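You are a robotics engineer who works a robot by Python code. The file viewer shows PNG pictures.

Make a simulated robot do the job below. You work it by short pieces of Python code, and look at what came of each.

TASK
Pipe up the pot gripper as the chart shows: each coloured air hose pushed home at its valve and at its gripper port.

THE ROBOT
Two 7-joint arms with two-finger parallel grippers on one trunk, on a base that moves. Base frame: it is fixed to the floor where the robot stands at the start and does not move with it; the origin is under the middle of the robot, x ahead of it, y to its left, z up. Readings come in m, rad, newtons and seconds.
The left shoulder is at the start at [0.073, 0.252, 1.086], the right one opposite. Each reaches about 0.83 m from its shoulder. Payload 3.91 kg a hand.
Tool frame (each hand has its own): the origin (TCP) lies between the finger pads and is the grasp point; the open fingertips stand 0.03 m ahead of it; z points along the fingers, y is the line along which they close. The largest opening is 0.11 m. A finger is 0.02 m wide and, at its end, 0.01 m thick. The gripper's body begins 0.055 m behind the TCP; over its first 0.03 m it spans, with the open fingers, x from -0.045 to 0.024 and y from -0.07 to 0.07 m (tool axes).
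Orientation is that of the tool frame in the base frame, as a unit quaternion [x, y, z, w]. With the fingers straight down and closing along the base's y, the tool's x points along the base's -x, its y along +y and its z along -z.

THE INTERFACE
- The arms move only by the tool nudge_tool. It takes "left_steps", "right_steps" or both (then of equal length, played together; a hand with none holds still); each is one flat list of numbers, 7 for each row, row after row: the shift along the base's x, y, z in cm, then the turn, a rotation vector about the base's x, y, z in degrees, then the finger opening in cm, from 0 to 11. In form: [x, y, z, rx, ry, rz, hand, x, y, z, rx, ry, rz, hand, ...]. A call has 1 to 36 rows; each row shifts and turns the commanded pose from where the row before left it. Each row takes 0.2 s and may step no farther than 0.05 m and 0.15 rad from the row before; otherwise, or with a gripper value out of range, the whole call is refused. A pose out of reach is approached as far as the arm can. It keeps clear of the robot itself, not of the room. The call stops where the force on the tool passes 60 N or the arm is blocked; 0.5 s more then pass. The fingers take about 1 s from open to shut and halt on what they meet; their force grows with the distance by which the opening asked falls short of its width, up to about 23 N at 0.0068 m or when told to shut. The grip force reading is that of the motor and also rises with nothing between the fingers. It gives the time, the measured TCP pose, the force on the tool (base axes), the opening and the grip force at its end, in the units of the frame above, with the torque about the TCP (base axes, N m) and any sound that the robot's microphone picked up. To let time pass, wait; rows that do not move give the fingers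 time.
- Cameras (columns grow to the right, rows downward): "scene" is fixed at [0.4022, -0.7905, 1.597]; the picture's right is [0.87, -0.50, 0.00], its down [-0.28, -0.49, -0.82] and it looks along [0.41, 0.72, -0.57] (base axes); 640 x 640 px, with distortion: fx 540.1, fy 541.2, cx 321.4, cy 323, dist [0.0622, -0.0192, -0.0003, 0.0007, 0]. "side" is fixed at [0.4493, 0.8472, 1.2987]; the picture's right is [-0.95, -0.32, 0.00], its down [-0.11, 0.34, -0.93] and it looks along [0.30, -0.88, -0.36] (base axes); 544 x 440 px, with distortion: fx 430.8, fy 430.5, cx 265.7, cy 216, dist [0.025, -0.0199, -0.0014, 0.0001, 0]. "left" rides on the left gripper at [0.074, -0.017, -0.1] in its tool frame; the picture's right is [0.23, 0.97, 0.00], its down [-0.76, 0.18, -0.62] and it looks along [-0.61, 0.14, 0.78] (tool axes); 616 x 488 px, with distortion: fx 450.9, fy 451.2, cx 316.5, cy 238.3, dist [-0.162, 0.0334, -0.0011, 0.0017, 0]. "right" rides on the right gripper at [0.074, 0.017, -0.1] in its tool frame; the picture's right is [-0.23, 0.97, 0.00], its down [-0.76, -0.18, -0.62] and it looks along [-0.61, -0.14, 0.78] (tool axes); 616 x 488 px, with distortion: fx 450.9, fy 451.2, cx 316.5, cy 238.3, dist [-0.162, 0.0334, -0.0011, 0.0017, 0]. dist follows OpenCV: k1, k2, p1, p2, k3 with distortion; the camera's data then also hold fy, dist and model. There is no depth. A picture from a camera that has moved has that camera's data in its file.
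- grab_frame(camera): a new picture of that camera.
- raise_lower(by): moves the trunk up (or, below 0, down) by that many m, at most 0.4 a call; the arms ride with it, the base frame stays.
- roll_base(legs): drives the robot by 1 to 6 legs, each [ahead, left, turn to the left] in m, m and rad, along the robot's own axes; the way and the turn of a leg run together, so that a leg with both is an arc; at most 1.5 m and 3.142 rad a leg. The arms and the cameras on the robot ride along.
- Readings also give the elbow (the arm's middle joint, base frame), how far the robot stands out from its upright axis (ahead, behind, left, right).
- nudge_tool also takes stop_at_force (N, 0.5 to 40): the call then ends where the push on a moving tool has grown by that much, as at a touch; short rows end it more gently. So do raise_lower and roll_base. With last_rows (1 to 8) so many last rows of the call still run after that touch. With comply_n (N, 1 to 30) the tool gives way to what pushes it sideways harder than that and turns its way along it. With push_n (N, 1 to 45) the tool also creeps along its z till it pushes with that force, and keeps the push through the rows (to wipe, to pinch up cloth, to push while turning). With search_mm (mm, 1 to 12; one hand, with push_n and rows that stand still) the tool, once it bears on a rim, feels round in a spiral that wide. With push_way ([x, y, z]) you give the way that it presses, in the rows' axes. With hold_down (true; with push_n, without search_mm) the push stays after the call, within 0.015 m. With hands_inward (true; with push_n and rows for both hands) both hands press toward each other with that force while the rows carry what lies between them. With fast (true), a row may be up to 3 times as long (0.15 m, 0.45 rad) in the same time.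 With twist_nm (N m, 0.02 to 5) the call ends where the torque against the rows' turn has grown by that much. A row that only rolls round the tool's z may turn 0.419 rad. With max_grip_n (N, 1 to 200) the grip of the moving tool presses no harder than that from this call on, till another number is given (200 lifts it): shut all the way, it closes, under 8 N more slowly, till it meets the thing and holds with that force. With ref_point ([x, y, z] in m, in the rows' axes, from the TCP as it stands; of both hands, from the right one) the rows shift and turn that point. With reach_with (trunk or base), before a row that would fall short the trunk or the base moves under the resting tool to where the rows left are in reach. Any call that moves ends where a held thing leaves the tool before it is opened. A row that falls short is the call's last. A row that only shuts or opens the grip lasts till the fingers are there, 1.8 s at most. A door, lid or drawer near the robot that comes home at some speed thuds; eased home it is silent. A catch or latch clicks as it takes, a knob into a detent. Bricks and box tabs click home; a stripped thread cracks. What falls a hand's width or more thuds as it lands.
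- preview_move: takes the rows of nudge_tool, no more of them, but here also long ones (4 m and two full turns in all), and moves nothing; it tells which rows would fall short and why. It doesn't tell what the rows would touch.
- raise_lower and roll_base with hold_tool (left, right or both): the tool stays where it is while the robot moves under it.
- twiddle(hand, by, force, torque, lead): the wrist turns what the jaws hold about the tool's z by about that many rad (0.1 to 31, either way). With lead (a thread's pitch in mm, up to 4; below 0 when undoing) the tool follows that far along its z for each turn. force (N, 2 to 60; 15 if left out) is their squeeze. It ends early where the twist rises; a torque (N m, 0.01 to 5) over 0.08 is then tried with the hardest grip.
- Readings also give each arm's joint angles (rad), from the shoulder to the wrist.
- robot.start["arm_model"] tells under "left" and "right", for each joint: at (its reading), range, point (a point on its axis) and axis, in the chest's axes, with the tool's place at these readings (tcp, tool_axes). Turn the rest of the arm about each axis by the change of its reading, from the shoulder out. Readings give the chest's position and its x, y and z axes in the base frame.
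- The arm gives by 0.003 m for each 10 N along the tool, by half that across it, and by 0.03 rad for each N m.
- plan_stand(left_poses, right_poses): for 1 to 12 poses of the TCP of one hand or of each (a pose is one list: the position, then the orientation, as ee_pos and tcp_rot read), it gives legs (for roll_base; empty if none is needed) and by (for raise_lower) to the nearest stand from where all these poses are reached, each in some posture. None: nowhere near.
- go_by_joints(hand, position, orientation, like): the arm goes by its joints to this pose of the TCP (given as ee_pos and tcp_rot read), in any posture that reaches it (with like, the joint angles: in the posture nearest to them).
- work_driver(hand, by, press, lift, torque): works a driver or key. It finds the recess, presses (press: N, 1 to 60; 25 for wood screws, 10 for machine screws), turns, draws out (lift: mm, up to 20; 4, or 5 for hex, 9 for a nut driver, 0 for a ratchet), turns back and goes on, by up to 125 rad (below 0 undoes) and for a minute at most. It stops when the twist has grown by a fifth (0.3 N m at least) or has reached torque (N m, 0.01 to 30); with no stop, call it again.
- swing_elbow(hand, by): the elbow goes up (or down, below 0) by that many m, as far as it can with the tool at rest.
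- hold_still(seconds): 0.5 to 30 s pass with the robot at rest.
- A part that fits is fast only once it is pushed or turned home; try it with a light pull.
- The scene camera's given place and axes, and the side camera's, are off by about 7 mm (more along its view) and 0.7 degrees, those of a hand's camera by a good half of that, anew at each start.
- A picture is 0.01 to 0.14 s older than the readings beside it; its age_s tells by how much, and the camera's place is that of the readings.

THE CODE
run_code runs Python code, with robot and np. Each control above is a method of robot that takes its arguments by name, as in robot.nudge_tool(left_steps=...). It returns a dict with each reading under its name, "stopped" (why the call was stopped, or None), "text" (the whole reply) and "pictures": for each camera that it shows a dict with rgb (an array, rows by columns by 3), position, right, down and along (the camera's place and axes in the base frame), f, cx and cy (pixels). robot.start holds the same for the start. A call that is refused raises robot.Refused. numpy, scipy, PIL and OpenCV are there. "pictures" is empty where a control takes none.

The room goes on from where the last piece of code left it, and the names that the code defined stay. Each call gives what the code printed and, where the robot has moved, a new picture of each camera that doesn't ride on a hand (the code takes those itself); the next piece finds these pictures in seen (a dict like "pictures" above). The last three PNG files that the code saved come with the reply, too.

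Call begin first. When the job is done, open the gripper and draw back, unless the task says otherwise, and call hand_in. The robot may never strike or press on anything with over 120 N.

Request:
begin()

```text
The code runs in /workdir/runs/start0.
time_s: 0.0
left_ee_pos: [0.5175, 0.2263, 1.1874]
left_tcp_rot: [-0.001, 1.0, 0.0, 0.0]
left_wrist_force: [0.2, -0.1, -0.3]
left_ft_torque: [0.0, 0.02, 0.0]
left_grip_width: 0.1099
left_finger_force: 0.1
left_joint angles: [2.644, 0.609, -1.501, 1.381, -1.18, 2.011, -2.265]
left_elbow: [0.3224, 0.4176, 1.2355]
right_ee_pos: [0.4499, -0.1551, 1.2722]
right_tcp_rot: [0.0, 1.0, 0.0, 0.0]
right_wrist_force: [0.0, -0.7, 0.5]
right_ft_torque: [-0.02, 0.02, -0.03]
right_grip_width: 0.1102
right_finger_force: 0.0
right_joint angles: [2.93, 0.456, -1.637, 1.332, 2.258, -2.011, 1.009]
right_elbow: [0.2851, -0.3706, 1.3135]
trunk travel left (down, up): [-0.35, 0.164]
robot x, y, heading: [0.0013, -0.0018, 0.004]
stands out: [0.57, 0.306, 0.488, 0.442]
chest position: [0.0558, -0.0006, 1.0963]
chest axes: [[0.8595, 0.0, -0.5112], [0.0, 1.0, 0.0], [0.5112, 0.0, 0.8595]]
at 0 s; pictures: scene, side
```

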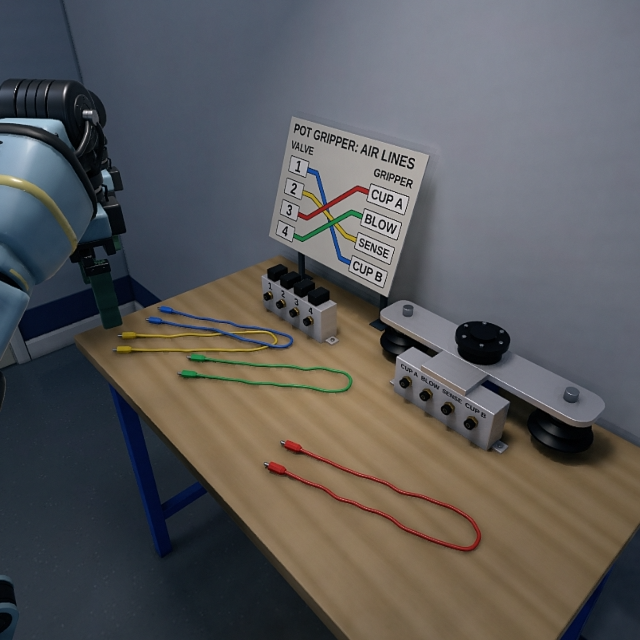

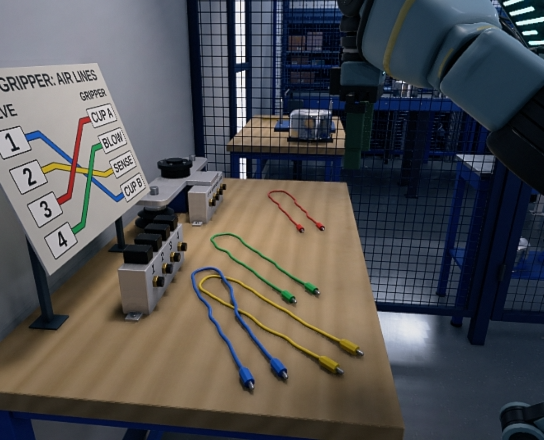

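```python
import cv2, numpy as np
from PIL import Image
print(robot.start.keys())
print(robot.start['pictures'].keys())
for k,v in robot.start['pictures'].items():
    print(k,{a:(b if a!='rgb' else b.shape) for a,b in v.items()})
print(robot.start['arm_model'])
def save(img,name,scale=1,crop=None):
    im=Image.fromarray(img)
    if crop: im=im.crop(crop)
    if scale!=1: im=im.resize((int(im.width*scale),int(im.height*scale)),Image.BICUBIC)
    im.save(name)
s=robot.start['pictures']['scene']['rgb']
save(s,'a.png',3,(240,100,640,480))
L=robot.grab_frame(camera='left'); print(L.keys()); print(L['text'])
R=robot.grab_frame(camera='right')
save(L['pictures']['left']['rgb'],'l.png',1.5)
save(R['pictures']['right']['rgb'],'r.png',1.5)
print({a:(b if a!='rgb' else b.shape) for a,b in L['pictures']['left'].items()})
```

```text
dict_keys(['stopped', 'text', 'time_s', 'left_ee_pos', 'left_tcp_rot', 'left_wrist_force', 'left_ft_torque', 'left_grip_width', 'left_finger_force', 'left_joint angles', 'left_elbow', 'right_ee_pos', 'right_tcp_rot', 'right_wrist_force', 'right_ft_torque', 'right_grip_width', 'right_finger_force', 'right_joint angles', 'right_elbow', 'trunk travel left (down, up)', 'robot x, y, heading', 'stands out', 'chest position', 'chest axes', 'pictures', 'arm_model'])
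dict_keys(['scene', 'right', 'left', 'side'])
scene {'position': array([ 0.4022, -0.7905,  1.597 ]), 'right': array([ 0.8688, -0.4952,  0.    ]), 'down': array([-0.2812, -0.4933, -0.8232]), 'along': array([ 0.4076,  0.7152, -0.5678]), 'f': 540.1, 'cx': 321.4, 'cy': 323.0, 'fy': 541.2, 'dist': array([ 0.0622, -0.0192, -0.0003,  0.0007,  0.    ]), 'model': 'radial', 'age_s': 0.028, 'rgb': (640, 640, 3)}
right {'position': array([ 0.3771, -0.1386,  1.3713]), 'right': array([ 2.283e-01,  9.735e-01, -2.000e-04]), 'down': array([ 0.7624, -0.1787,  0.6221]), 'along': array([ 0.6056, -0.1422, -0.783 ]), 'f': 450.9, 'cx': 316.5, 'cy': 238.3, 'fy': 451.2, 'dist': array([-0.162 ,  0.0334, -0.0011,  0.0017,  0.    ]), 'model': 'radial', 'age_s': 0.034, 'rgb': (488, 616, 3)}
left {'position': array([0.4437, 0.2097, 1.2877]), 'right': array([-0.2283,  0.9735, -0.0011]), 'down': array([0.7612, 0.1792, 0.6233]), 'along': array([ 0.6071,  0.1415, -0.782 ]), 'f': 450.9, 'cx': 316.5, 'cy': 238.3, 'fy': 451.2, 'dist': array([-0.162 ,  0.0334, -0.0011,  0.0017,  0.    ]), 'model': 'radial', 'age_s': 0.049, 'rgb': (488, 616, 3)}
side {'position': array([0.4493, 0.8472, 1.2987]), 'right': array([-0.9483, -0.3175,  0.    ]), 'down': array([-0.1142,  0.341 , -0.9331]), 'along': array([ 0.2963, -0.8848, -0.3596]), 'f': 430.8, 'cx': 265.7, 'cy': 216.0, 'fy': 430.5, 'dist': array([ 0.025 , -0.0199, -0.0014,  0.0001,  0.    ]), 'model': 'radial', 'age_s': 0.045, 'rgb': (440, 544, 3)}
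{'left': {'at': [2.64435, 0.60947, -1.50063, 1.37986, -1.17949, 2.00992, -2.26544], 'range': [[-1.15192, 2.96706], [-0.40143, 2.56563], [-2.56563, 2.56563], [0.03491, 2.51327], [-2.86234, 2.86234], [-2.00713, 2.00713], [-3.00197, 3.00197]], 'point': [[0.02, 0.182, 0.0], [0.02, 0.252, 0.0], [0.059, 0.3092, 0.0719], [0.1565, 0.418, 0.2559], [0.1944, 0.3712, 0.3392], [0.2532, 0.2262, 0.4775], [0.2813, 0.2262, 0.4303]], 'axis': [[0.0, -1.0, 0.0], [-0.8789, 0.0, 0.477], [-0.3911, -0.5725, -0.7206], [0.8959, -0.0574, -0.4406], [-0.2812, 0.6944, -0.6624], [0.6596, 0.6412, 0.3922], [-0.5113, 0.0004, 0.8594]], 'slides': [False, False, False, False, False, False, False], 'tcp': [0.3503, 0.2261, 0.3143], 'tool_axes': [[-0.8594, -0.0013, -0.5113], [-0.0009, 1.0, -0.001], [0.5113, -0.0004, -0.8594]]}, 'right': {'at': [2.93041, 0.45605, -1.63677, 1.33186, 2.25776, -2.00992, 1.0095], 'range': [[-1.15192, 2.96706], [-0.40143, 2.56563], [-2.56563, 2.56563], [0.03491, 2.51327], [-2.86234, 2.86234], [-2.00713, 2.00713], [-3.00197, 3.00197]], 'point': [[0.02, -0.182, 0.0], [0.02, -0.252, 0.0], [0.0388, -0.296, 0.0876], [0.0873, -0.3717, 0.3046], [0.111, -0.3156, 0.3874], [0.1521, -0.1555, 0.5152], [0.1802, -0.1555, 0.4679]], 'axis': [[0.0, -1.0, 0.0], [0.9778, 0.0, -0.2096], [0.1882, -0.4404, 0.8779], [-0.9696, 0.0592, 0.2376], [0.1967, 0.7662, 0.6118], [0.7276, -0.5323, 0.4328], [0.5112, 0.0, -0.8595]], 'slides': [False, False, False, False, False, False, False], 'tcp': [0.2493, -0.1555, 0.3519], 'tool_axes': [[-0.8595, 0.0, -0.5112], [0.0, 1.0, 0.0], [0.5112, 0.0, -0.8595]]}}
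dict_keys(['stopped', 'text', 'taken', 'pictures'])
taken
{'position': array([0.4437, 0.2097, 1.2877]), 'right': array([-0.2283,  0.9735, -0.0011]), 'down': array([0.7612, 0.1792, 0.6233]), 'along': array([ 0.6071,  0.1415, -0.782 ]), 'f': 450.9, 'cx': 316.5, 'cy': 238.3, 'fy': 451.2, 'dist': array([-0.162 ,  0.0334, -0.0011,  0.0017,  0.    ]), 'model': 'radial', 'age_s': 0.049, 'rgb': (488, 616, 3)}
at 0 s; pictures: a.png, l.png, r.png
```

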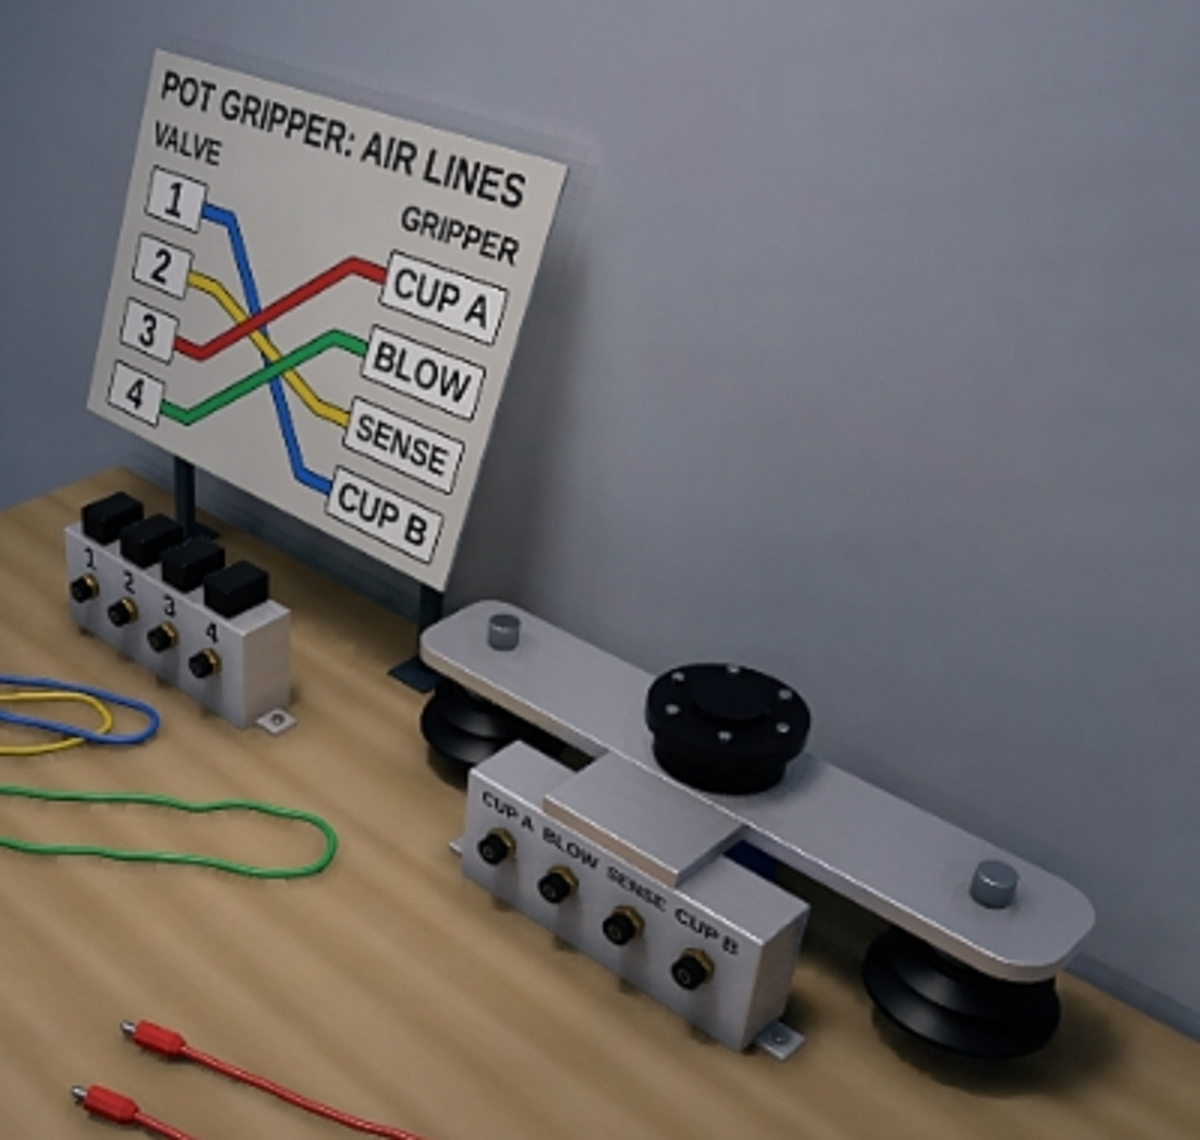

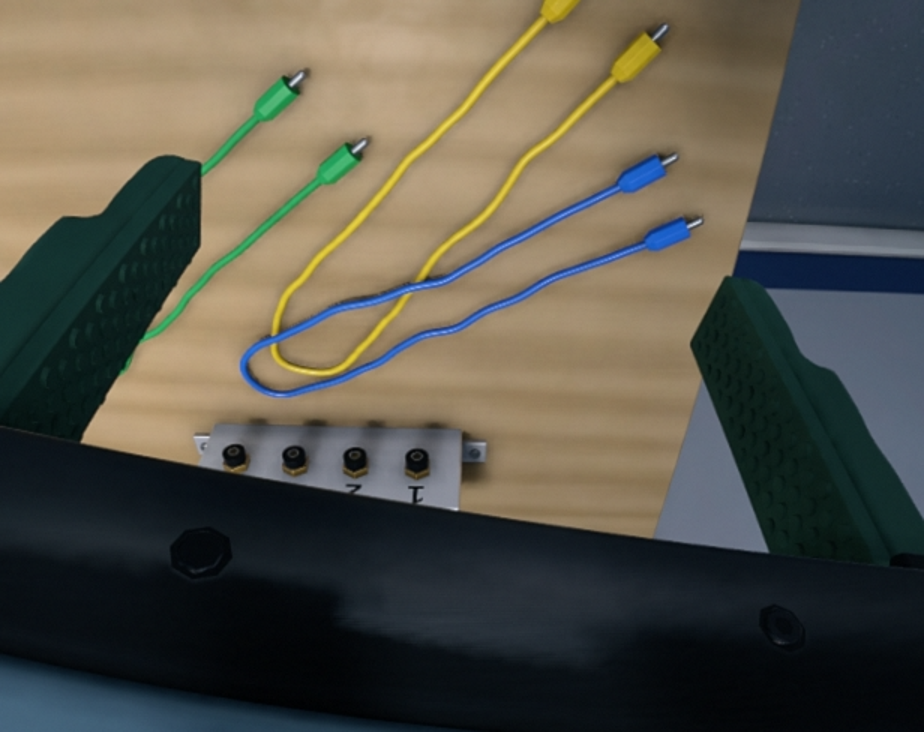

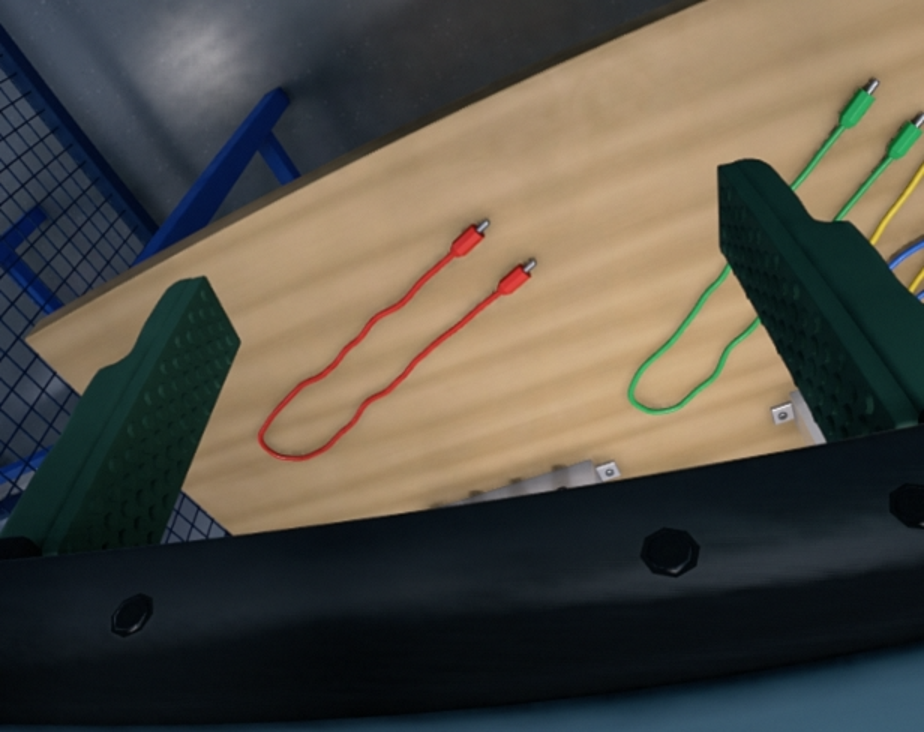

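```python
from scipy.spatial.transform import Rotation as Rot
def Kd(c):
    return np.array([[c['f'],0,c['cx']],[0,c.get('fy',c['f']),c['cy']],[0,0,1.]]),np.array(c.get('dist',np.zeros(5)),float)
def Rc(c):
    M=np.array([c['right'],c['down'],c['along']],float).T
    u,s,vt=np.linalg.svd(M); return u@vt
def ray(c,uv):
    K,d=Kd(c)
    p=cv2.undistortPointsIter(np.array([[uv]],float),K,d,None,None,(cv2.TERM_CRITERIA_COUNT|cv2.TERM_CRITERIA_EPS,50,1e-9))[0,0]
    v=Rc(c)@np.array([p[0],p[1],1]); return np.array(c['position'],float),v/np.linalg.norm(v)
def proj(c,P):
    K,d=Kd(c); P=np.atleast_2d(np.array(P,float))
    q=(P-c['position'])@Rc(c)
    return cv2.projectPoints(q,np.zeros(3),np.zeros(3),K,d)[0][:,0,:]
def tri(obs):
    A=np.zeros((3,3));b=np.zeros(3);rs=[]
    for c,uv in obs:
        o,v=ray(c,uv);M=np.eye(3)-np.outer(v,v);A+=M;b+=M@o;rs.append((o,M))
    P=np.linalg.solve(A,b)
    return P,[round(float(np.linalg.norm(M@(P-o))),4) for o,M in rs]
def onz(c,uv,z):
    o,v=ray(c,uv);return o+v*(z-o[2])/v[2]
np.set_printoptions(precision=4,suppress=True,linewidth=150)
P0=robot.start['pictures']
sc,sd,lc,rc=P0['scene'],P0['side'],P0['left'],P0['right']
f=lambda x,y:(x/1.5,y/1.5)
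print('blue far',tri([(sc,(166,310)),(sd,(246,379)),(lc,f(667,234))]))
print('blue near',tri([(sc,(155,320)),(sd,(279,368)),(lc,f(642,173))]))
print('yel far',tri([(sc,(129,335)),(sd,(329,364)),(lc,f(636,57))]))
print('yel near',tri([(sc,(124,349)),(sd,(349,347))]))
print('grn far',tri([(sc,(198,358)),(sd,(289,297)),(lc,f(339,164)),(rc,f(906,139))]))
print('grn near',tri([(sc,(189,373)),(sd,(311,289)),(lc,f(277,98)),(rc,f(857,108))]))
print('red far',tri([(sc,(293,446)),(sd,(300,229)),(rc,f(514,280))]))
print('red near',tri([(sc,(276,468)),(sd,(321,227)),(rc,f(468,240))]))
for i,(a,b) in enumerate([((81,590),(417,461)),((119,613),(355,459)),((160,637),(293,457)),((202,664),(233,456))]):
    print('valve',i+1,tri([(sc,(240+a[0]/3,100+a[1]/3)),(lc,f(*b))]))
save(sd['rgb'],'a.png',4,(100,130,400,420))
save(sc['rgb'],'b.png',3,(70,250,380,500))
```

```text
blue far (array([0.631 , 0.3914, 0.8576]), [0.0067, 0.0026, 0.0056])
blue near (array([0.5927, 0.3567, 0.8592]), [0.005, 0.0026, 0.0044])
yel far (array([0.5232, 0.3254, 0.8589]), [0.0048, 0.0038, 0.0043])
yel near (array([0.5007, 0.2704, 0.8581]), [0.0024, 0.0024])
grn far (array([0.632 , 0.1616, 0.8597]), [0.0043, 0.001, 0.0034, 0.0042])
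grn near (array([0.5977, 0.1177, 0.8598]), [0.0019, 0.0018, 0.0022, 0.0029])
red far (array([ 0.6953, -0.176 ,  0.8587]), [0.0018, 0.0013, 0.0017])
red near (array([ 0.6463, -0.2064,  0.8593]), [0.0014, 0.0012, 0.0018])
valve 1 (array([0.8488, 0.2552, 0.9041]), [0.0075, 0.0075])
valve 2 (array([0.8585, 0.2053, 0.9055]), [0.0066, 0.0066])
valve 3 (array([0.8688, 0.155 , 0.907 ]), [0.0055, 0.0055])
valve 4 (array([0.8791, 0.1052, 0.9081]), [0.0057, 0.0057])
at 0 s; pictures: a.png, b.png
```

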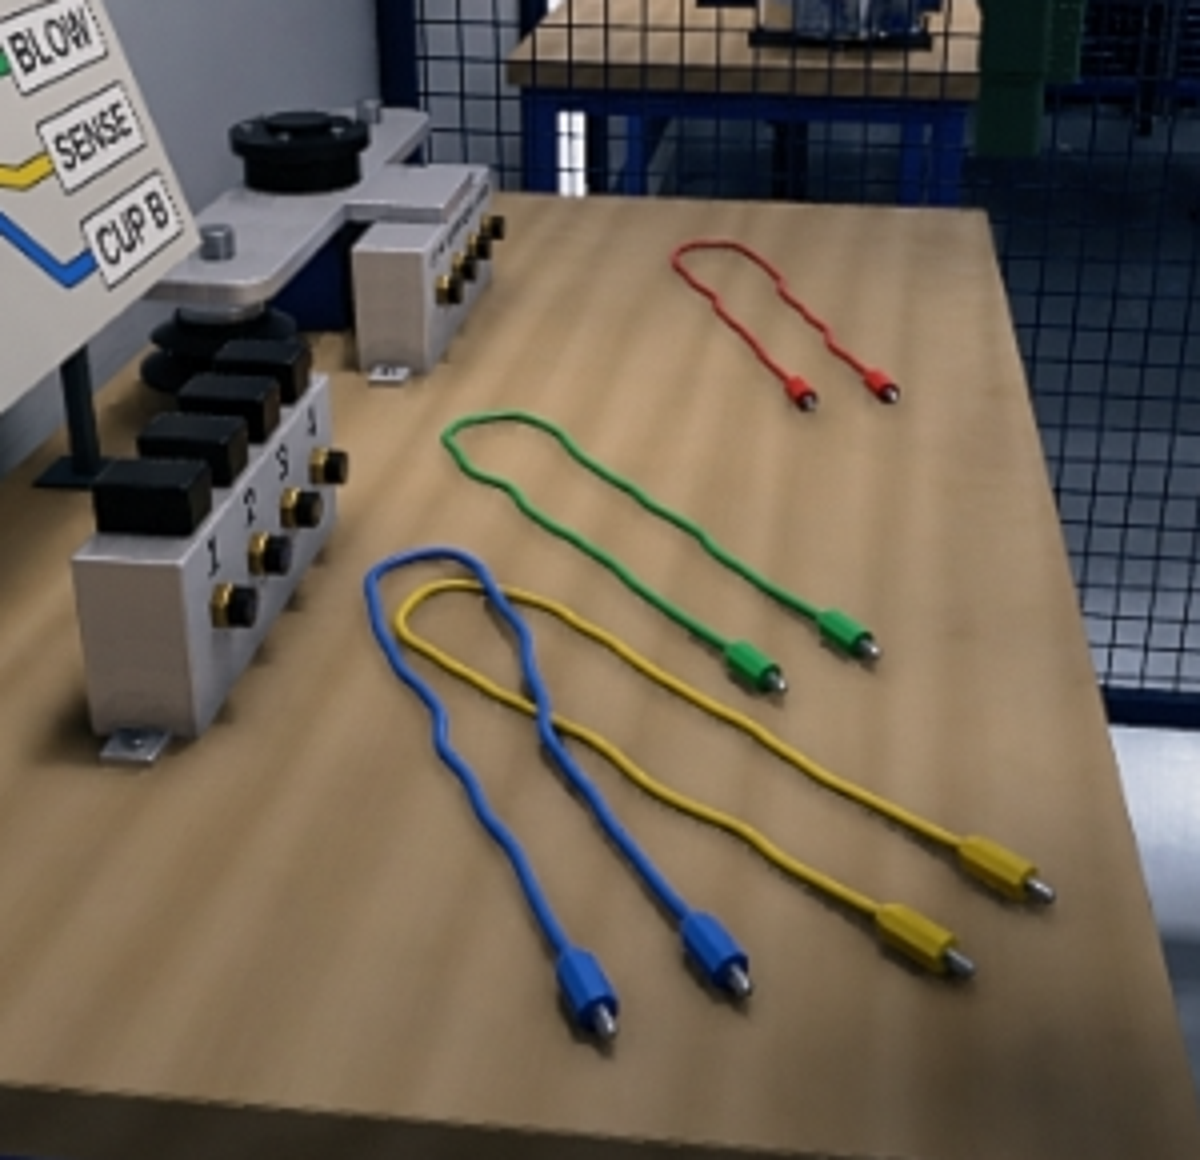

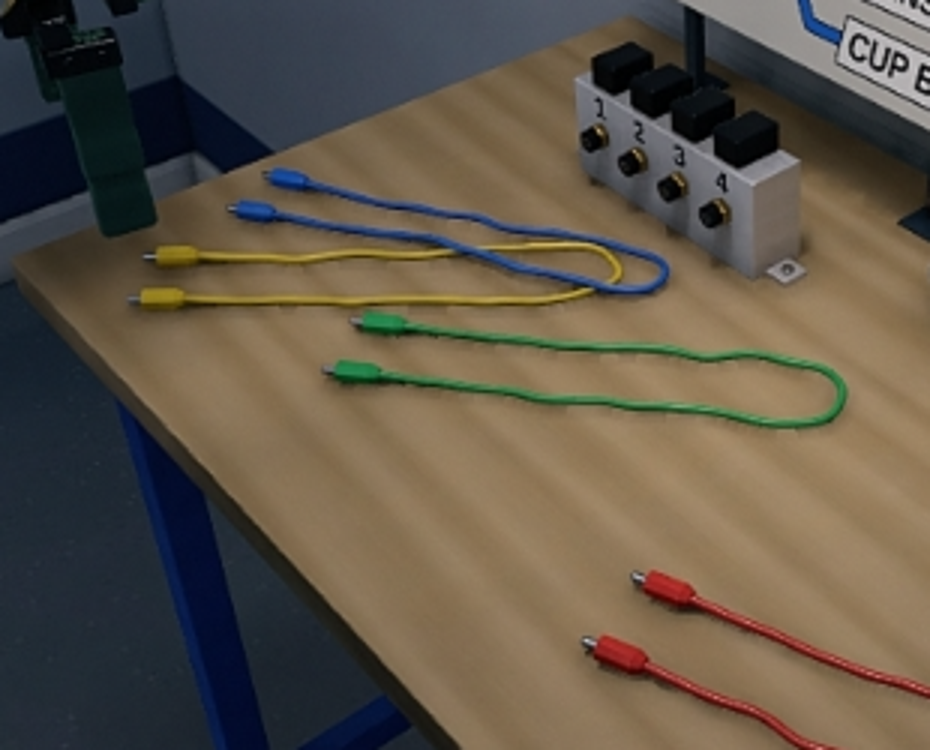

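```python
S=lambda x,y:(240+x/3,100+y/3)
D=lambda x,y:(100+x/4,130+y/4)
for n,a,b in [('v1',(81,590),(250,606)),('v2',(119,613),(288,554)),('v3',(160,637),(316,509)),('v4',(202,664),(344,467)),('cupA',(490,850),(460,290)),('blow',(551,889),(474,267)),('sense',(617,931),(488,247)),('cupB',(686,974),(502,228)),
   ('chart BR',(445,592),(198,251)),('flange top',(733,690),(297,120)),('bolt L',(504,622),(217,231)),('bolt R',(995,873),(370,103)),('vblock top near',(243,635),(328,375)),('vblock top far',(65,528),(183,570))]:
    print(n,tri([(sc,S(*a)),(sd,D(*b))]))
print('chart TR',tri([(sc,S(568,166)),(sd,(97,63))]))
print('chart BL',tri([(sc,S(87,408)),(sd,(50,275))]))
for n,c,uv in [('corner near-left',sc,(75,339)),('edge',sc,(349,639)),('far left',sc,(280,256)),('corner near right',sd,(347,182)),('near left sd',sd,(402,428)),('right edge',sc,(639,525)),('right edge',sc,(560,639)),('rc corner',rc,f(25,333))]:
    print(n,onz(c,uv,0.85))
for n,uv in [('blue bend',(293,341)),('yel bend',(277,340)),('grn bend',(352,381)),('red bend',(478,544))]:
    print(n,onz(sc,uv,0.853))
def Rdown(yaw,tilt=0):
    # tool pointing down, tool -x along yaw
    return Rot.from_euler('z',yaw,degrees=True)*Rot.from_euler('y',-tilt,degrees=True)*Rot.from_quat([0,1,0,0])
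def pose(p,R): return list(map(float,p))+list(map(float,R.as_quat()))
print(robot.plan_stand(left_poses=[pose([0.83,0.25,0.93],Rdown(11)),pose([0.631,0.391,0.882],Rdown(115))]))
print(robot.plan_stand(right_poses=[pose([0.9,-0.25,0.93],Rdown(11)),pose([0.69,-0.176,0.882],Rdown(125))]))
print(robot.plan_stand(left_poses=[pose([0.9,-0.25,0.93],Rdown(11)),pose([0.59,0.356,0.882],Rdown(125))]))
```

```text
v1 (array([0.8451, 0.2512, 0.9022]), [0.0029, 0.0029])
v2 (array([0.8547, 0.2021, 0.9033]), [0.0018, 0.0018])
v3 (array([0.8665, 0.1546, 0.9034]), [0.0013, 0.0013])
v4 (array([0.877 , 0.1056, 0.9037]), [0.0012, 0.0012])
cupA (array([ 0.9377, -0.1744,  0.9043]), [0.0017, 0.0017])
blow (array([ 0.9489, -0.2229,  0.9043]), [0.0019, 0.0019])
sense (array([ 0.9601, -0.2719,  0.9036]), [0.0015, 0.0015])
cupB (array([ 0.9704, -0.3202,  0.9037]), [0.0007, 0.0007])
chart BR (array([1.0231, 0.004 , 0.9783]), [0.0019, 0.0019])
flange top (array([ 1.082 , -0.2171,  1.0045]), [0.0005, 0.0005])
bolt L (array([ 1.0403, -0.0441,  0.9745]), [0.0023, 0.0023])
bolt R (array([ 1.1172, -0.3933,  0.9749]), [0.0001, 0.0001])
vblock top near (array([0.8977, 0.0768, 0.9417]), [0.0033, 0.0033])
vblock top far (array([0.8509, 0.2897, 0.9395]), [0.003, 0.003])
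chart TR (array([1.1076, 0.0231, 1.2671]), [0.0034, 0.0034])
chart BL (array([0.9303, 0.4092, 0.981 ]), [0.0056, 0.0056])
corner near-left [0.4114 0.3759 0.85  ]
edge [ 0.6103 -0.4978  0.85  ]
far left [1.0047 0.5144 0.85  ]
corner near right [ 0.6478 -0.6767  0.85  ]
near left sd [0.4173 0.3984 0.85  ]
right edge [ 1.0938 -0.5738  0.85  ]
right edge [ 0.8501 -0.6306  0.85  ]
rc corner [ 0.6428 -0.6803  0.85  ]
blue bend [0.8429 0.1156 0.853 ]
yel bend [0.8125 0.1374 0.853 ]
grn bend [ 0.8862 -0.071   0.853 ]
red bend [ 0.8511 -0.4802  0.853 ]
{'stopped': None, 'text': 'legs: [[0.3, 0.0, 0.0]]\nby: 0.0', 'legs': [[0.3, 0.0, 0.0]], 'by': 0.0, 'pictures': {}}
{'stopped': None, 'text': 'legs: [[0.375, -0.075, 0.0]]\nby: 0.0', 'legs': [[0.375, -0.075, 0.0]], 'by': 0.0, 'pictures': {}}
{'stopped': None, 'text': 'legs: [[0.375, -0.3, 0.0]]\nby: 0.0', 'legs': [[0.375, -0.3, 0.0]], 'by': 0.0, 'pictures': {}}
at 0 s; pictures: scene, side
```

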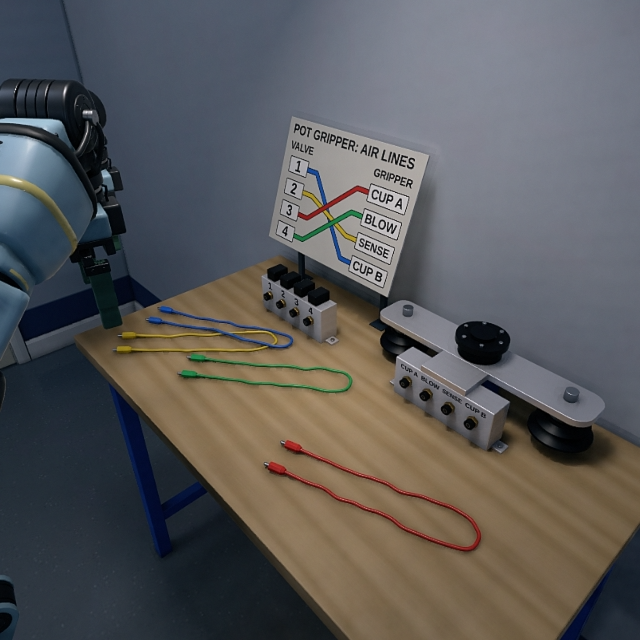

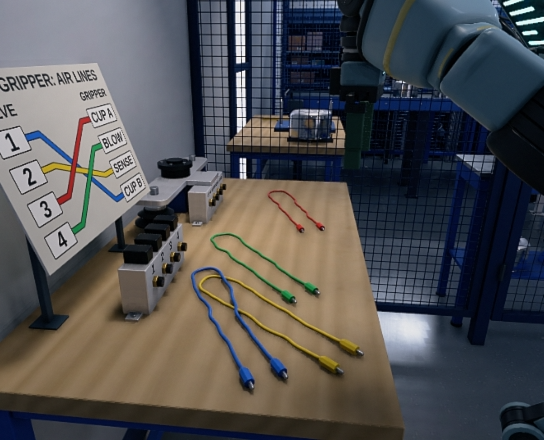

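```python
TH=np.radians(12.4)
RT=Rot.from_euler('z',TH)
def T2B(p): return RT.apply(np.array(p,float))
def B2T(p): return RT.inv().apply(np.array(p,float))
st=dict(robot.start)
def upd(r):
    for k,v in r.items():
        if k not in('pictures',): st[k]=v
    return r
def cur(h): return np.array(st[h+'_ee_pos'],float),Rot.from_quat(st[h+'_tcp_rot'])
grip={'left':11.0,'right':11.0}
def rows_to(p0,R0,p1,R1,g,step=0.035,astep=0.12,n=None):
    dp=np.array(p1)-p0; rv=(R1*R0.inv()).as_rotvec()
    if n is None: n=max(1,int(np.ceil(max(np.linalg.norm(dp)/step,np.linalg.norm(rv)/astep))))
    return [list(dp/n*100)+list(np.degrees(rv)/n)+[g] for _ in range(n)]
def flat(rows): return [float(x) for r in rows for x in r]
def show(h,r=None):
    p,R=cur(h); Rt=RT.inv()*R*Rot.from_quat([0,1,0,0]).inv()
    print(h,'T',B2T(p),'ypr',np.round(Rt.as_euler('ZYX',degrees=True),1),'F',np.round(B2T(st[h+'_wrist_force']),1),'w',st[h+'_grip_width'],st[h+'_finger_force'],'q',st[h+'_joint angles'],'stop',st.get('stopped'))
def move(h,p=None,R=None,g=None,step=0.035,astep=0.12,quiet=False,**kw):
    p0,R0=cur(h)
    if p is None:p=p0
    if R is None:R=R0
    if g is not None: grip[h]=g
    rows=rows_to(p0,R0,p,R,grip[h],step,astep)
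    for i in range(0,len(rows),36):
        r=upd(robot.nudge_tool(**{h+'_steps':flat(rows[i:i+36])},**kw))
        if r['stopped']: break
    if not quiet: show(h)
    return r
def Rt(yaw,tilt=0): return Rdown(yaw+12.4,tilt)
def shot(cam):
    c=dict(robot.grab_frame(camera=cam)['pictures'][cam])
    if cam in('left','right'):
        c['tcp'],c['R']=cur(cam); c['hand']=cam
    return c
# kinematics
AM=robot.start['arm_model']
def fk(h,q):
    m=AM[h]; R=np.eye(3); t=np.zeros(3); pts=[];axs=[]
    for i in range(7):
        a=np.array(m['axis'][i]);a=a/np.linalg.norm(a);c=np.array(m['point'][i])
        pts.append(R@c+t);axs.append(R@a)
        Ri=Rot.from_rotvec(a*(q[i]-m['at'][i])).as_matrix()
        t=R@(c-Ri@c)+t;R=R@Ri
    return R@np.array(m['tcp'])+t,R@np.array(m['tool_axes']).T,np.array(pts),np.array(axs)
print(onz(sd,(505,425),0.08),onz(sc,(10,610),0.1))
p,R=cur('left')
pv=robot.preview_move(left_steps=flat(rows_to(p,R,[0.45,0.25,1.12],Rdown(150),11)));print(pv['text'])
```

```text
[ 0.0249 -0.4992  0.08  ] [0.0631 0.3236 0.1   ]
every row is in reach
at 0 s; pictures: scene, side
```

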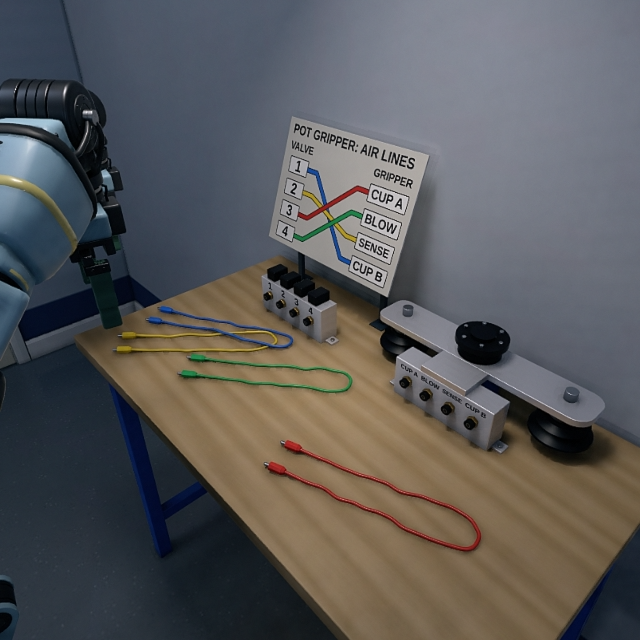

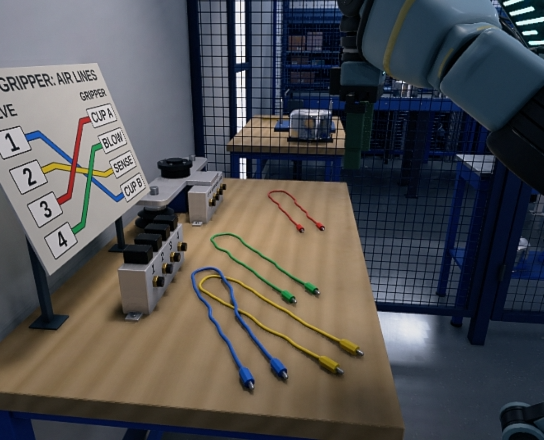

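```python
r=move('left',[0.42,0.22,1.12],Rdown(170))
print(r['text'])
c1=shot('left'); save(c1['rgb'],'l.png',1.5)
```

```text
left T [0.4561 0.1221 1.119 ] ypr [157.7   0.2  -0.1] F [ 0.4 -0.3 -0.4] w 0.1099 0.0 q [2.789, 0.831, -1.709, 1.936, -1.014, 1.751, 0.953] stop None
time_s: 5.5
left_ee_pos: [0.4192, 0.2172, 1.119]
left_tcp_rot: [0.996, -0.086, 0.002, -0.001]
left_wrist_force: [0.5, -0.2, -0.4]
left_ft_torque: [0.03, 0.01, 0.03]
left_grip_width: 0.1099
left_finger_force: 0.0
left_joint angles: [2.789, 0.831, -1.709, 1.936, -1.014, 1.751, 0.953]
left_elbow: [0.2677, 0.4834, 1.2409]
right_ee_pos: [0.4499, -0.155, 1.2723]
right_tcp_rot: [0.0, 1.0, 0.0, 0.0]
right_wrist_force: [0.3, -0.2, 0.1]
right_ft_torque: [0.04, 0.0, 0.04]
right_grip_width: 0.1102
right_finger_force: 0.0
right_joint angles: [2.929, 0.457, -1.637, 1.333, 2.257, -2.009, 1.011]
right_elbow: [0.2872, -0.3705, 1.3156]
left joints allow a turn about the tool's z of: [4.014, -2.094]
trunk travel left (down, up): [-0.35, 0.164]
robot x, y, heading: [0.0013, -0.0018, 0.004]
stands out: [0.521, 0.306, 0.546, 0.442]
chest position: [0.0562, 0.0001, 1.0961]
chest axes: [[0.8599, 0.0, -0.5104], [0.0, 1.0, -0.0001], [0.5104, 0.0001, 0.8599]]
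at 6 s; pictures: scene, side, l.png
```

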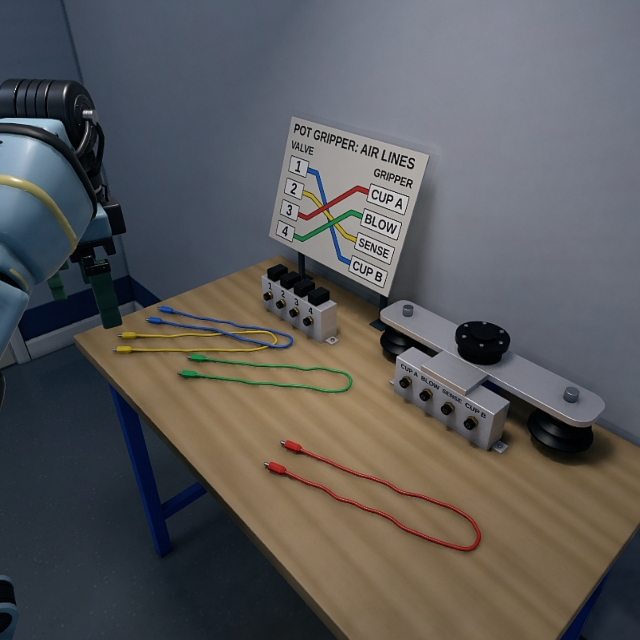

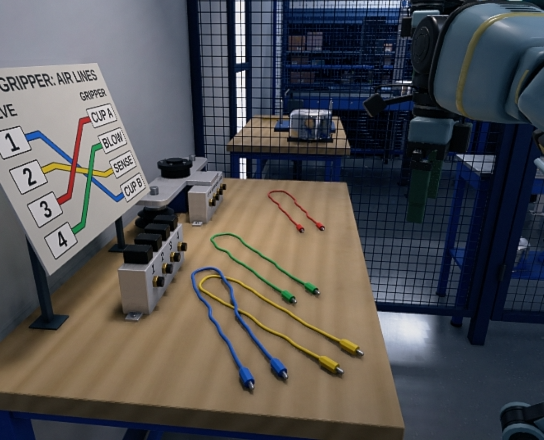

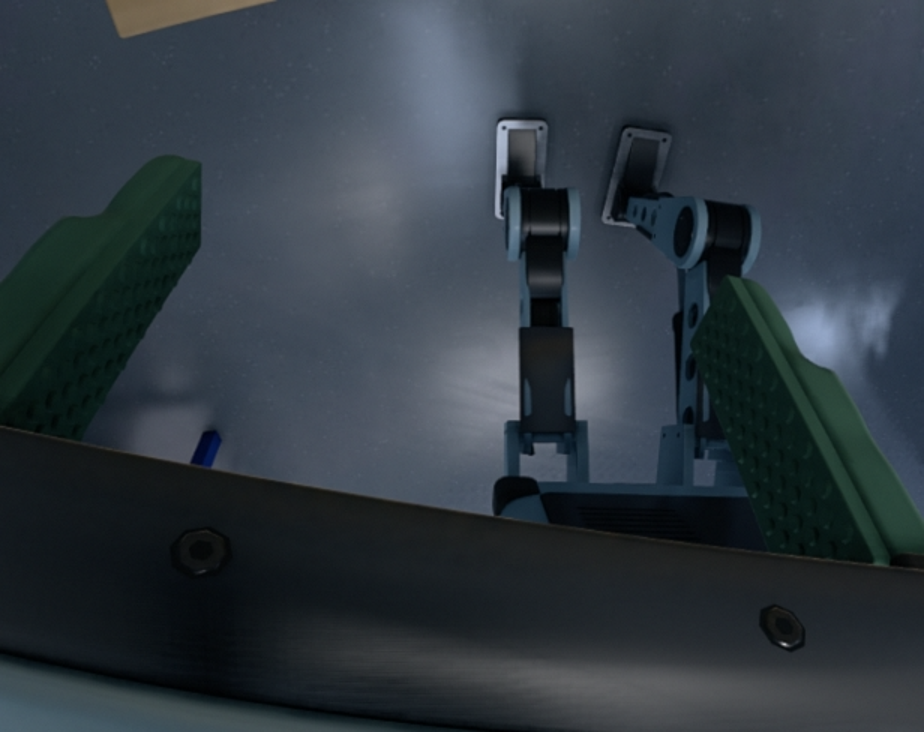

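```python
r=move('left',[0.42,0.22,1.12],Rdown(0))
r=move('right',[0.42,-0.22,1.12],Rdown(0))
def base_to(u,v,hd=12.4,**kw):
    x,y,h=st['robot x, y, heading']
    t=T2B([u,v,0]); d=Rot.from_euler('z',-h).apply([t[0]-x,t[1]-y,0])
    dh=np.radians(hd)-h
    legs=[[float(d[0]),float(d[1]),0.0]]
    if abs(dh)>0.02: legs.append([0.0,0.0,float(dh)])
    r=upd(robot.roll_base(legs=legs,**kw))
    x,y,h=st['robot x, y, heading']; print('base T',B2T([x,y,0]),np.degrees(h),r['stopped'])
    return r
r=base_to(0.12,-0.15)
print(r['text'])
```

```text
left T [0.4585 0.1245 1.1204] ypr [-12.5  -0.2   0.1] F [ 0.4  0.4 -0.4] w 0.1099 0.0 q [2.571, 0.836, -1.428, 1.932, -1.091, 1.895, -1.944] stop None
right T [ 0.3624 -0.3063  1.1182] ypr [-12.4  -0.1   0. ] F [-0.6 -0.2  0.6] w 0.1102 0.0 q [2.742, 0.838, -1.649, 1.937, 2.112, -1.78, 1.14] stop None
base T [ 0.1144 -0.146   0.    ] 11.974817918234205 None
time_s: 15.1
left_ee_pos: [0.5116, 0.1845, 1.1201]
left_tcp_rot: [-0.102, 0.995, 0.001, 0.002]
left_wrist_force: [-1.3, -0.4, -0.1]
left_ft_torque: [0.01, 0.01, 0.01]
left_grip_width: 0.1099
left_finger_force: 0.1
left_joint angles: [2.569, 0.834, -1.428, 1.932, -1.093, 1.895, -1.943]
left_elbow: [0.3311, 0.4068, 1.1979]
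right_ee_pos: [0.6035, -0.2476, 1.1183]
right_tcp_rot: [-0.104, 0.995, 0.0, 0.0]
right_wrist_force: [-0.1, -0.1, -0.1]
right_ft_torque: [-0.02, 0.02, 0.01]
right_grip_width: 0.1102
right_finger_force: 0.0
right_joint angles: [2.742, 0.836, -1.649, 1.934, 2.114, -1.782, 1.14]
right_elbow: [0.5128, -0.5297, 1.2312]
trunk travel left (down, up): [-0.349, 0.165]
robot x, y, heading: [0.1431, -0.118, 0.209]
stands out: [0.468, 0.307, 0.548, 0.546]
chest position: [0.2019, -0.1077, 1.0964]
chest axes: [[0.8406, 0.1783, -0.5115], [-0.2077, 0.9782, -0.0003], [0.5003, 0.1065, 0.8593]]
at 15 s; pictures: scene, side
```

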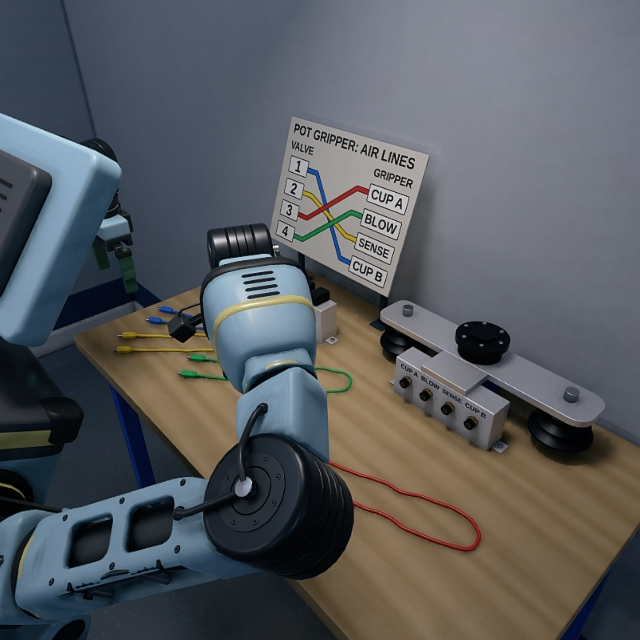

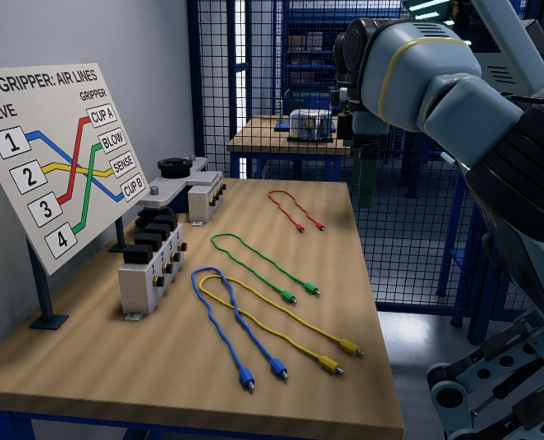

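```python
def onv(c,uv,v0):
    o,d=ray(c,uv);o=B2T(o);d=B2T(d);return o+d*(v0-o[1])/d[1]
print(onv(seen['side'],(428,375),-0.05),onv(seen['side'],(470,215),-0.1))
r=base_to(0.235,-0.21)
show('left');show('right')
c1=shot('left'); save(c1['rgb'],'l.png',1.5)
c2=shot('right'); save(c2['rgb'],'r.png',1.5)
```

```text
[ 0.3521 -0.05    0.642 ] [ 0.3067 -0.1     0.995 ]
base T [ 0.2364 -0.2129  0.    ] 12.204001036286535 None
left T [0.6596 0.0052 1.1183] ypr [-0.7 -0.1  0.1] F [ 1.3 -0.8 -0.2] w 0.1099 0.0 q [2.569, 0.834, -1.428, 1.934, -1.093, 1.895, -1.943] stop None
right T [ 0.655  -0.4352  1.1183] ypr [-0.5  0.   0. ] F [-0.2 -0.6  0.1] w 0.1102 0.0 q [2.742, 0.836, -1.649, 1.936, 2.114, -1.782, 1.14] stop None
at 17 s; pictures: scene, side, l.png, r.png
```

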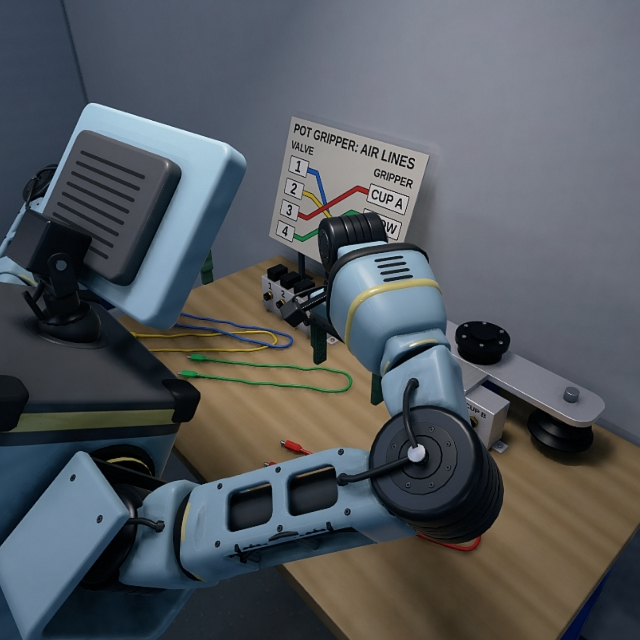

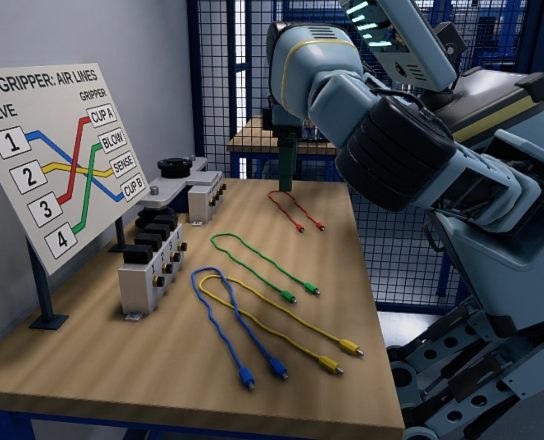

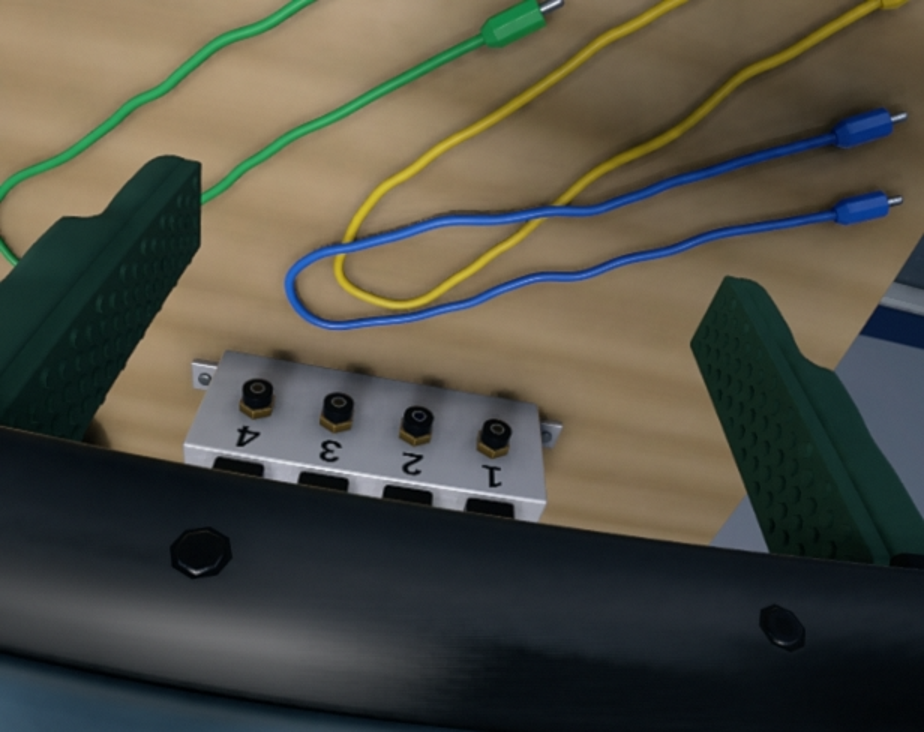

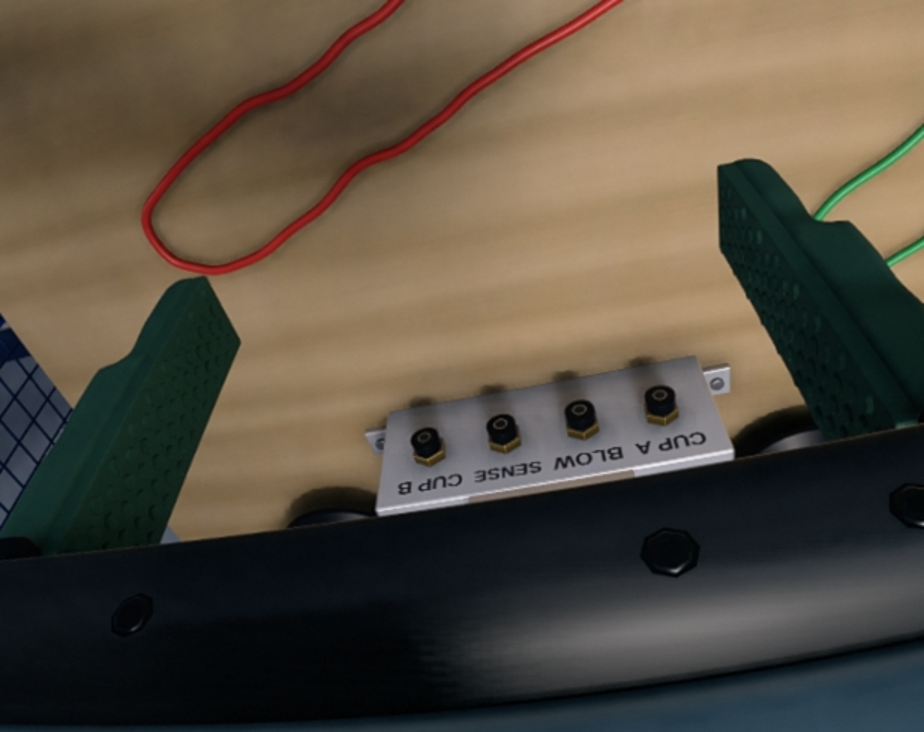

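```python
views={'left':[c1],'right':[c2]}
V0={'left':-0.01,'right':-0.447}
def goT(h,p,yaw=0,tilt=0,**kw): return move(h,T2B(p),Rt(yaw,tilt),**kw)
def still(t=0.5): return upd(robot.hold_still(seconds=t))
def look(h):
    still(0.5); c=shot(h); return c
for h in('left','right'):
    v0=V0[h]
    for (u,dv,z,yaw,tilt) in [(0.74,0,1.02,0,0),(0.80,0,0.97,0,0),(0.79,0.05,0.98,-25,0),(0.79,-0.05,0.98,25,0),(0.80,0,0.95,0,25)]:
        goT(h,[u,v0+dv,z],yaw,tilt)
        views[h].append(look(h))
    goT(h,[0.72,v0,1.03],0,0)
save(views['left'][-1]['rgb'],'l.png',2)
save(views['right'][2]['rgb'],'r.png',2)
```

```text
left T [ 0.739  -0.0119  1.0208] ypr [-0.1  0.1  0.1] F [ 0.3 -0.3  1.1] w 0.1099 0.1 q [2.375, 0.745, -1.539, 1.791, -1.332, 1.733, -2.066] stop None
left T [ 0.8011 -0.0092  0.9713] ypr [-0.1 -0.   0.1] F [ 0.2  0.4 -0.8] w 0.1099 0.1 q [2.269, 0.658, -1.58, 1.567, -1.447, 1.662, -2.22] stop None
left T [0.7898 0.0417 0.9789] ypr [-24.7  -0.2  -0.4] F [-0.9 -0.5  0.2] w 0.1099 0.0 q [2.264, 0.789, -1.559, 1.621, -1.445, 1.686, -2.724] stop None
left T [ 0.7897 -0.0615  0.9809] ypr [24.9  0.2  0.2] F [-0.5 -1.  -0.7] w 0.1099 0.1 q [2.321, 0.552, -1.607, 1.571, -1.389, 1.648, -1.677] stop None
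left T [ 0.7987 -0.0108  0.9494] ypr [ -0.2 -25.2  -0. ] F [ 0.   0.1 -0.5] w 0.1099 0.0 q [2.318, 0.805, -1.695, 1.948, -1.836, 1.365, -1.955] stop None
left T [ 0.7198 -0.0099  1.0302] ypr [ 0.1 -0.3 -0. ] F [0.2 0.2 0.1] w 0.1099 0.0 q [2.433, 0.778, -1.574, 1.862, -1.286, 1.716, -2.032] stop None
right T [ 0.7405 -0.4467  1.0193] ypr [ 0.1  0.4 -0.1] F [-0.1  0.  -0.4] w 0.1102 0.1 q [2.543, 0.785, -1.775, 1.778, 1.894, -1.618, 0.96] stop None
right T [ 0.7995 -0.4457  0.9708] ypr [ 0.1 -0.2 -0.1] F [-0.7 -0.3  0.5] w 0.1102 0.1 q [2.433, 0.686, -1.831, 1.571, 1.819, -1.52, 0.838] stop None
right T [ 0.7899 -0.3984  0.9781] ypr [-25.1  -0.1   0. ] F [-0.8  0.4 -0.2] w 0.1102 0.1 q [2.45, 0.593, -1.819, 1.583, 1.852, -1.517, 1.379] stop None
right T [ 0.7902 -0.4971  0.9823] ypr [25.  -0.1 -0. ] F [-0.1 -0.3 -0.1] w 0.1102 0.1 q [2.44, 0.808, -1.787, 1.597, 1.796, -1.587, 0.321] stop None
right T [ 0.8005 -0.4463  0.9485] ypr [ -0.2 -25.    0.2] F [0.3 1.4 1.1] w 0.1102 0.0 q [2.389, 0.845, -1.824, 1.932, 1.34, -1.262, 1.133] stop None
right T [ 0.7198 -0.4473  1.0322] ypr [ 0.  -0.2 -0.3] F [-0.8 -0.4  0.3] w 0.1102 0.1 q [2.562, 0.817, -1.731, 1.848, 1.908, -1.655, 1.014] stop None
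at 39 s; pictures: scene, side, l.png, r.png
```

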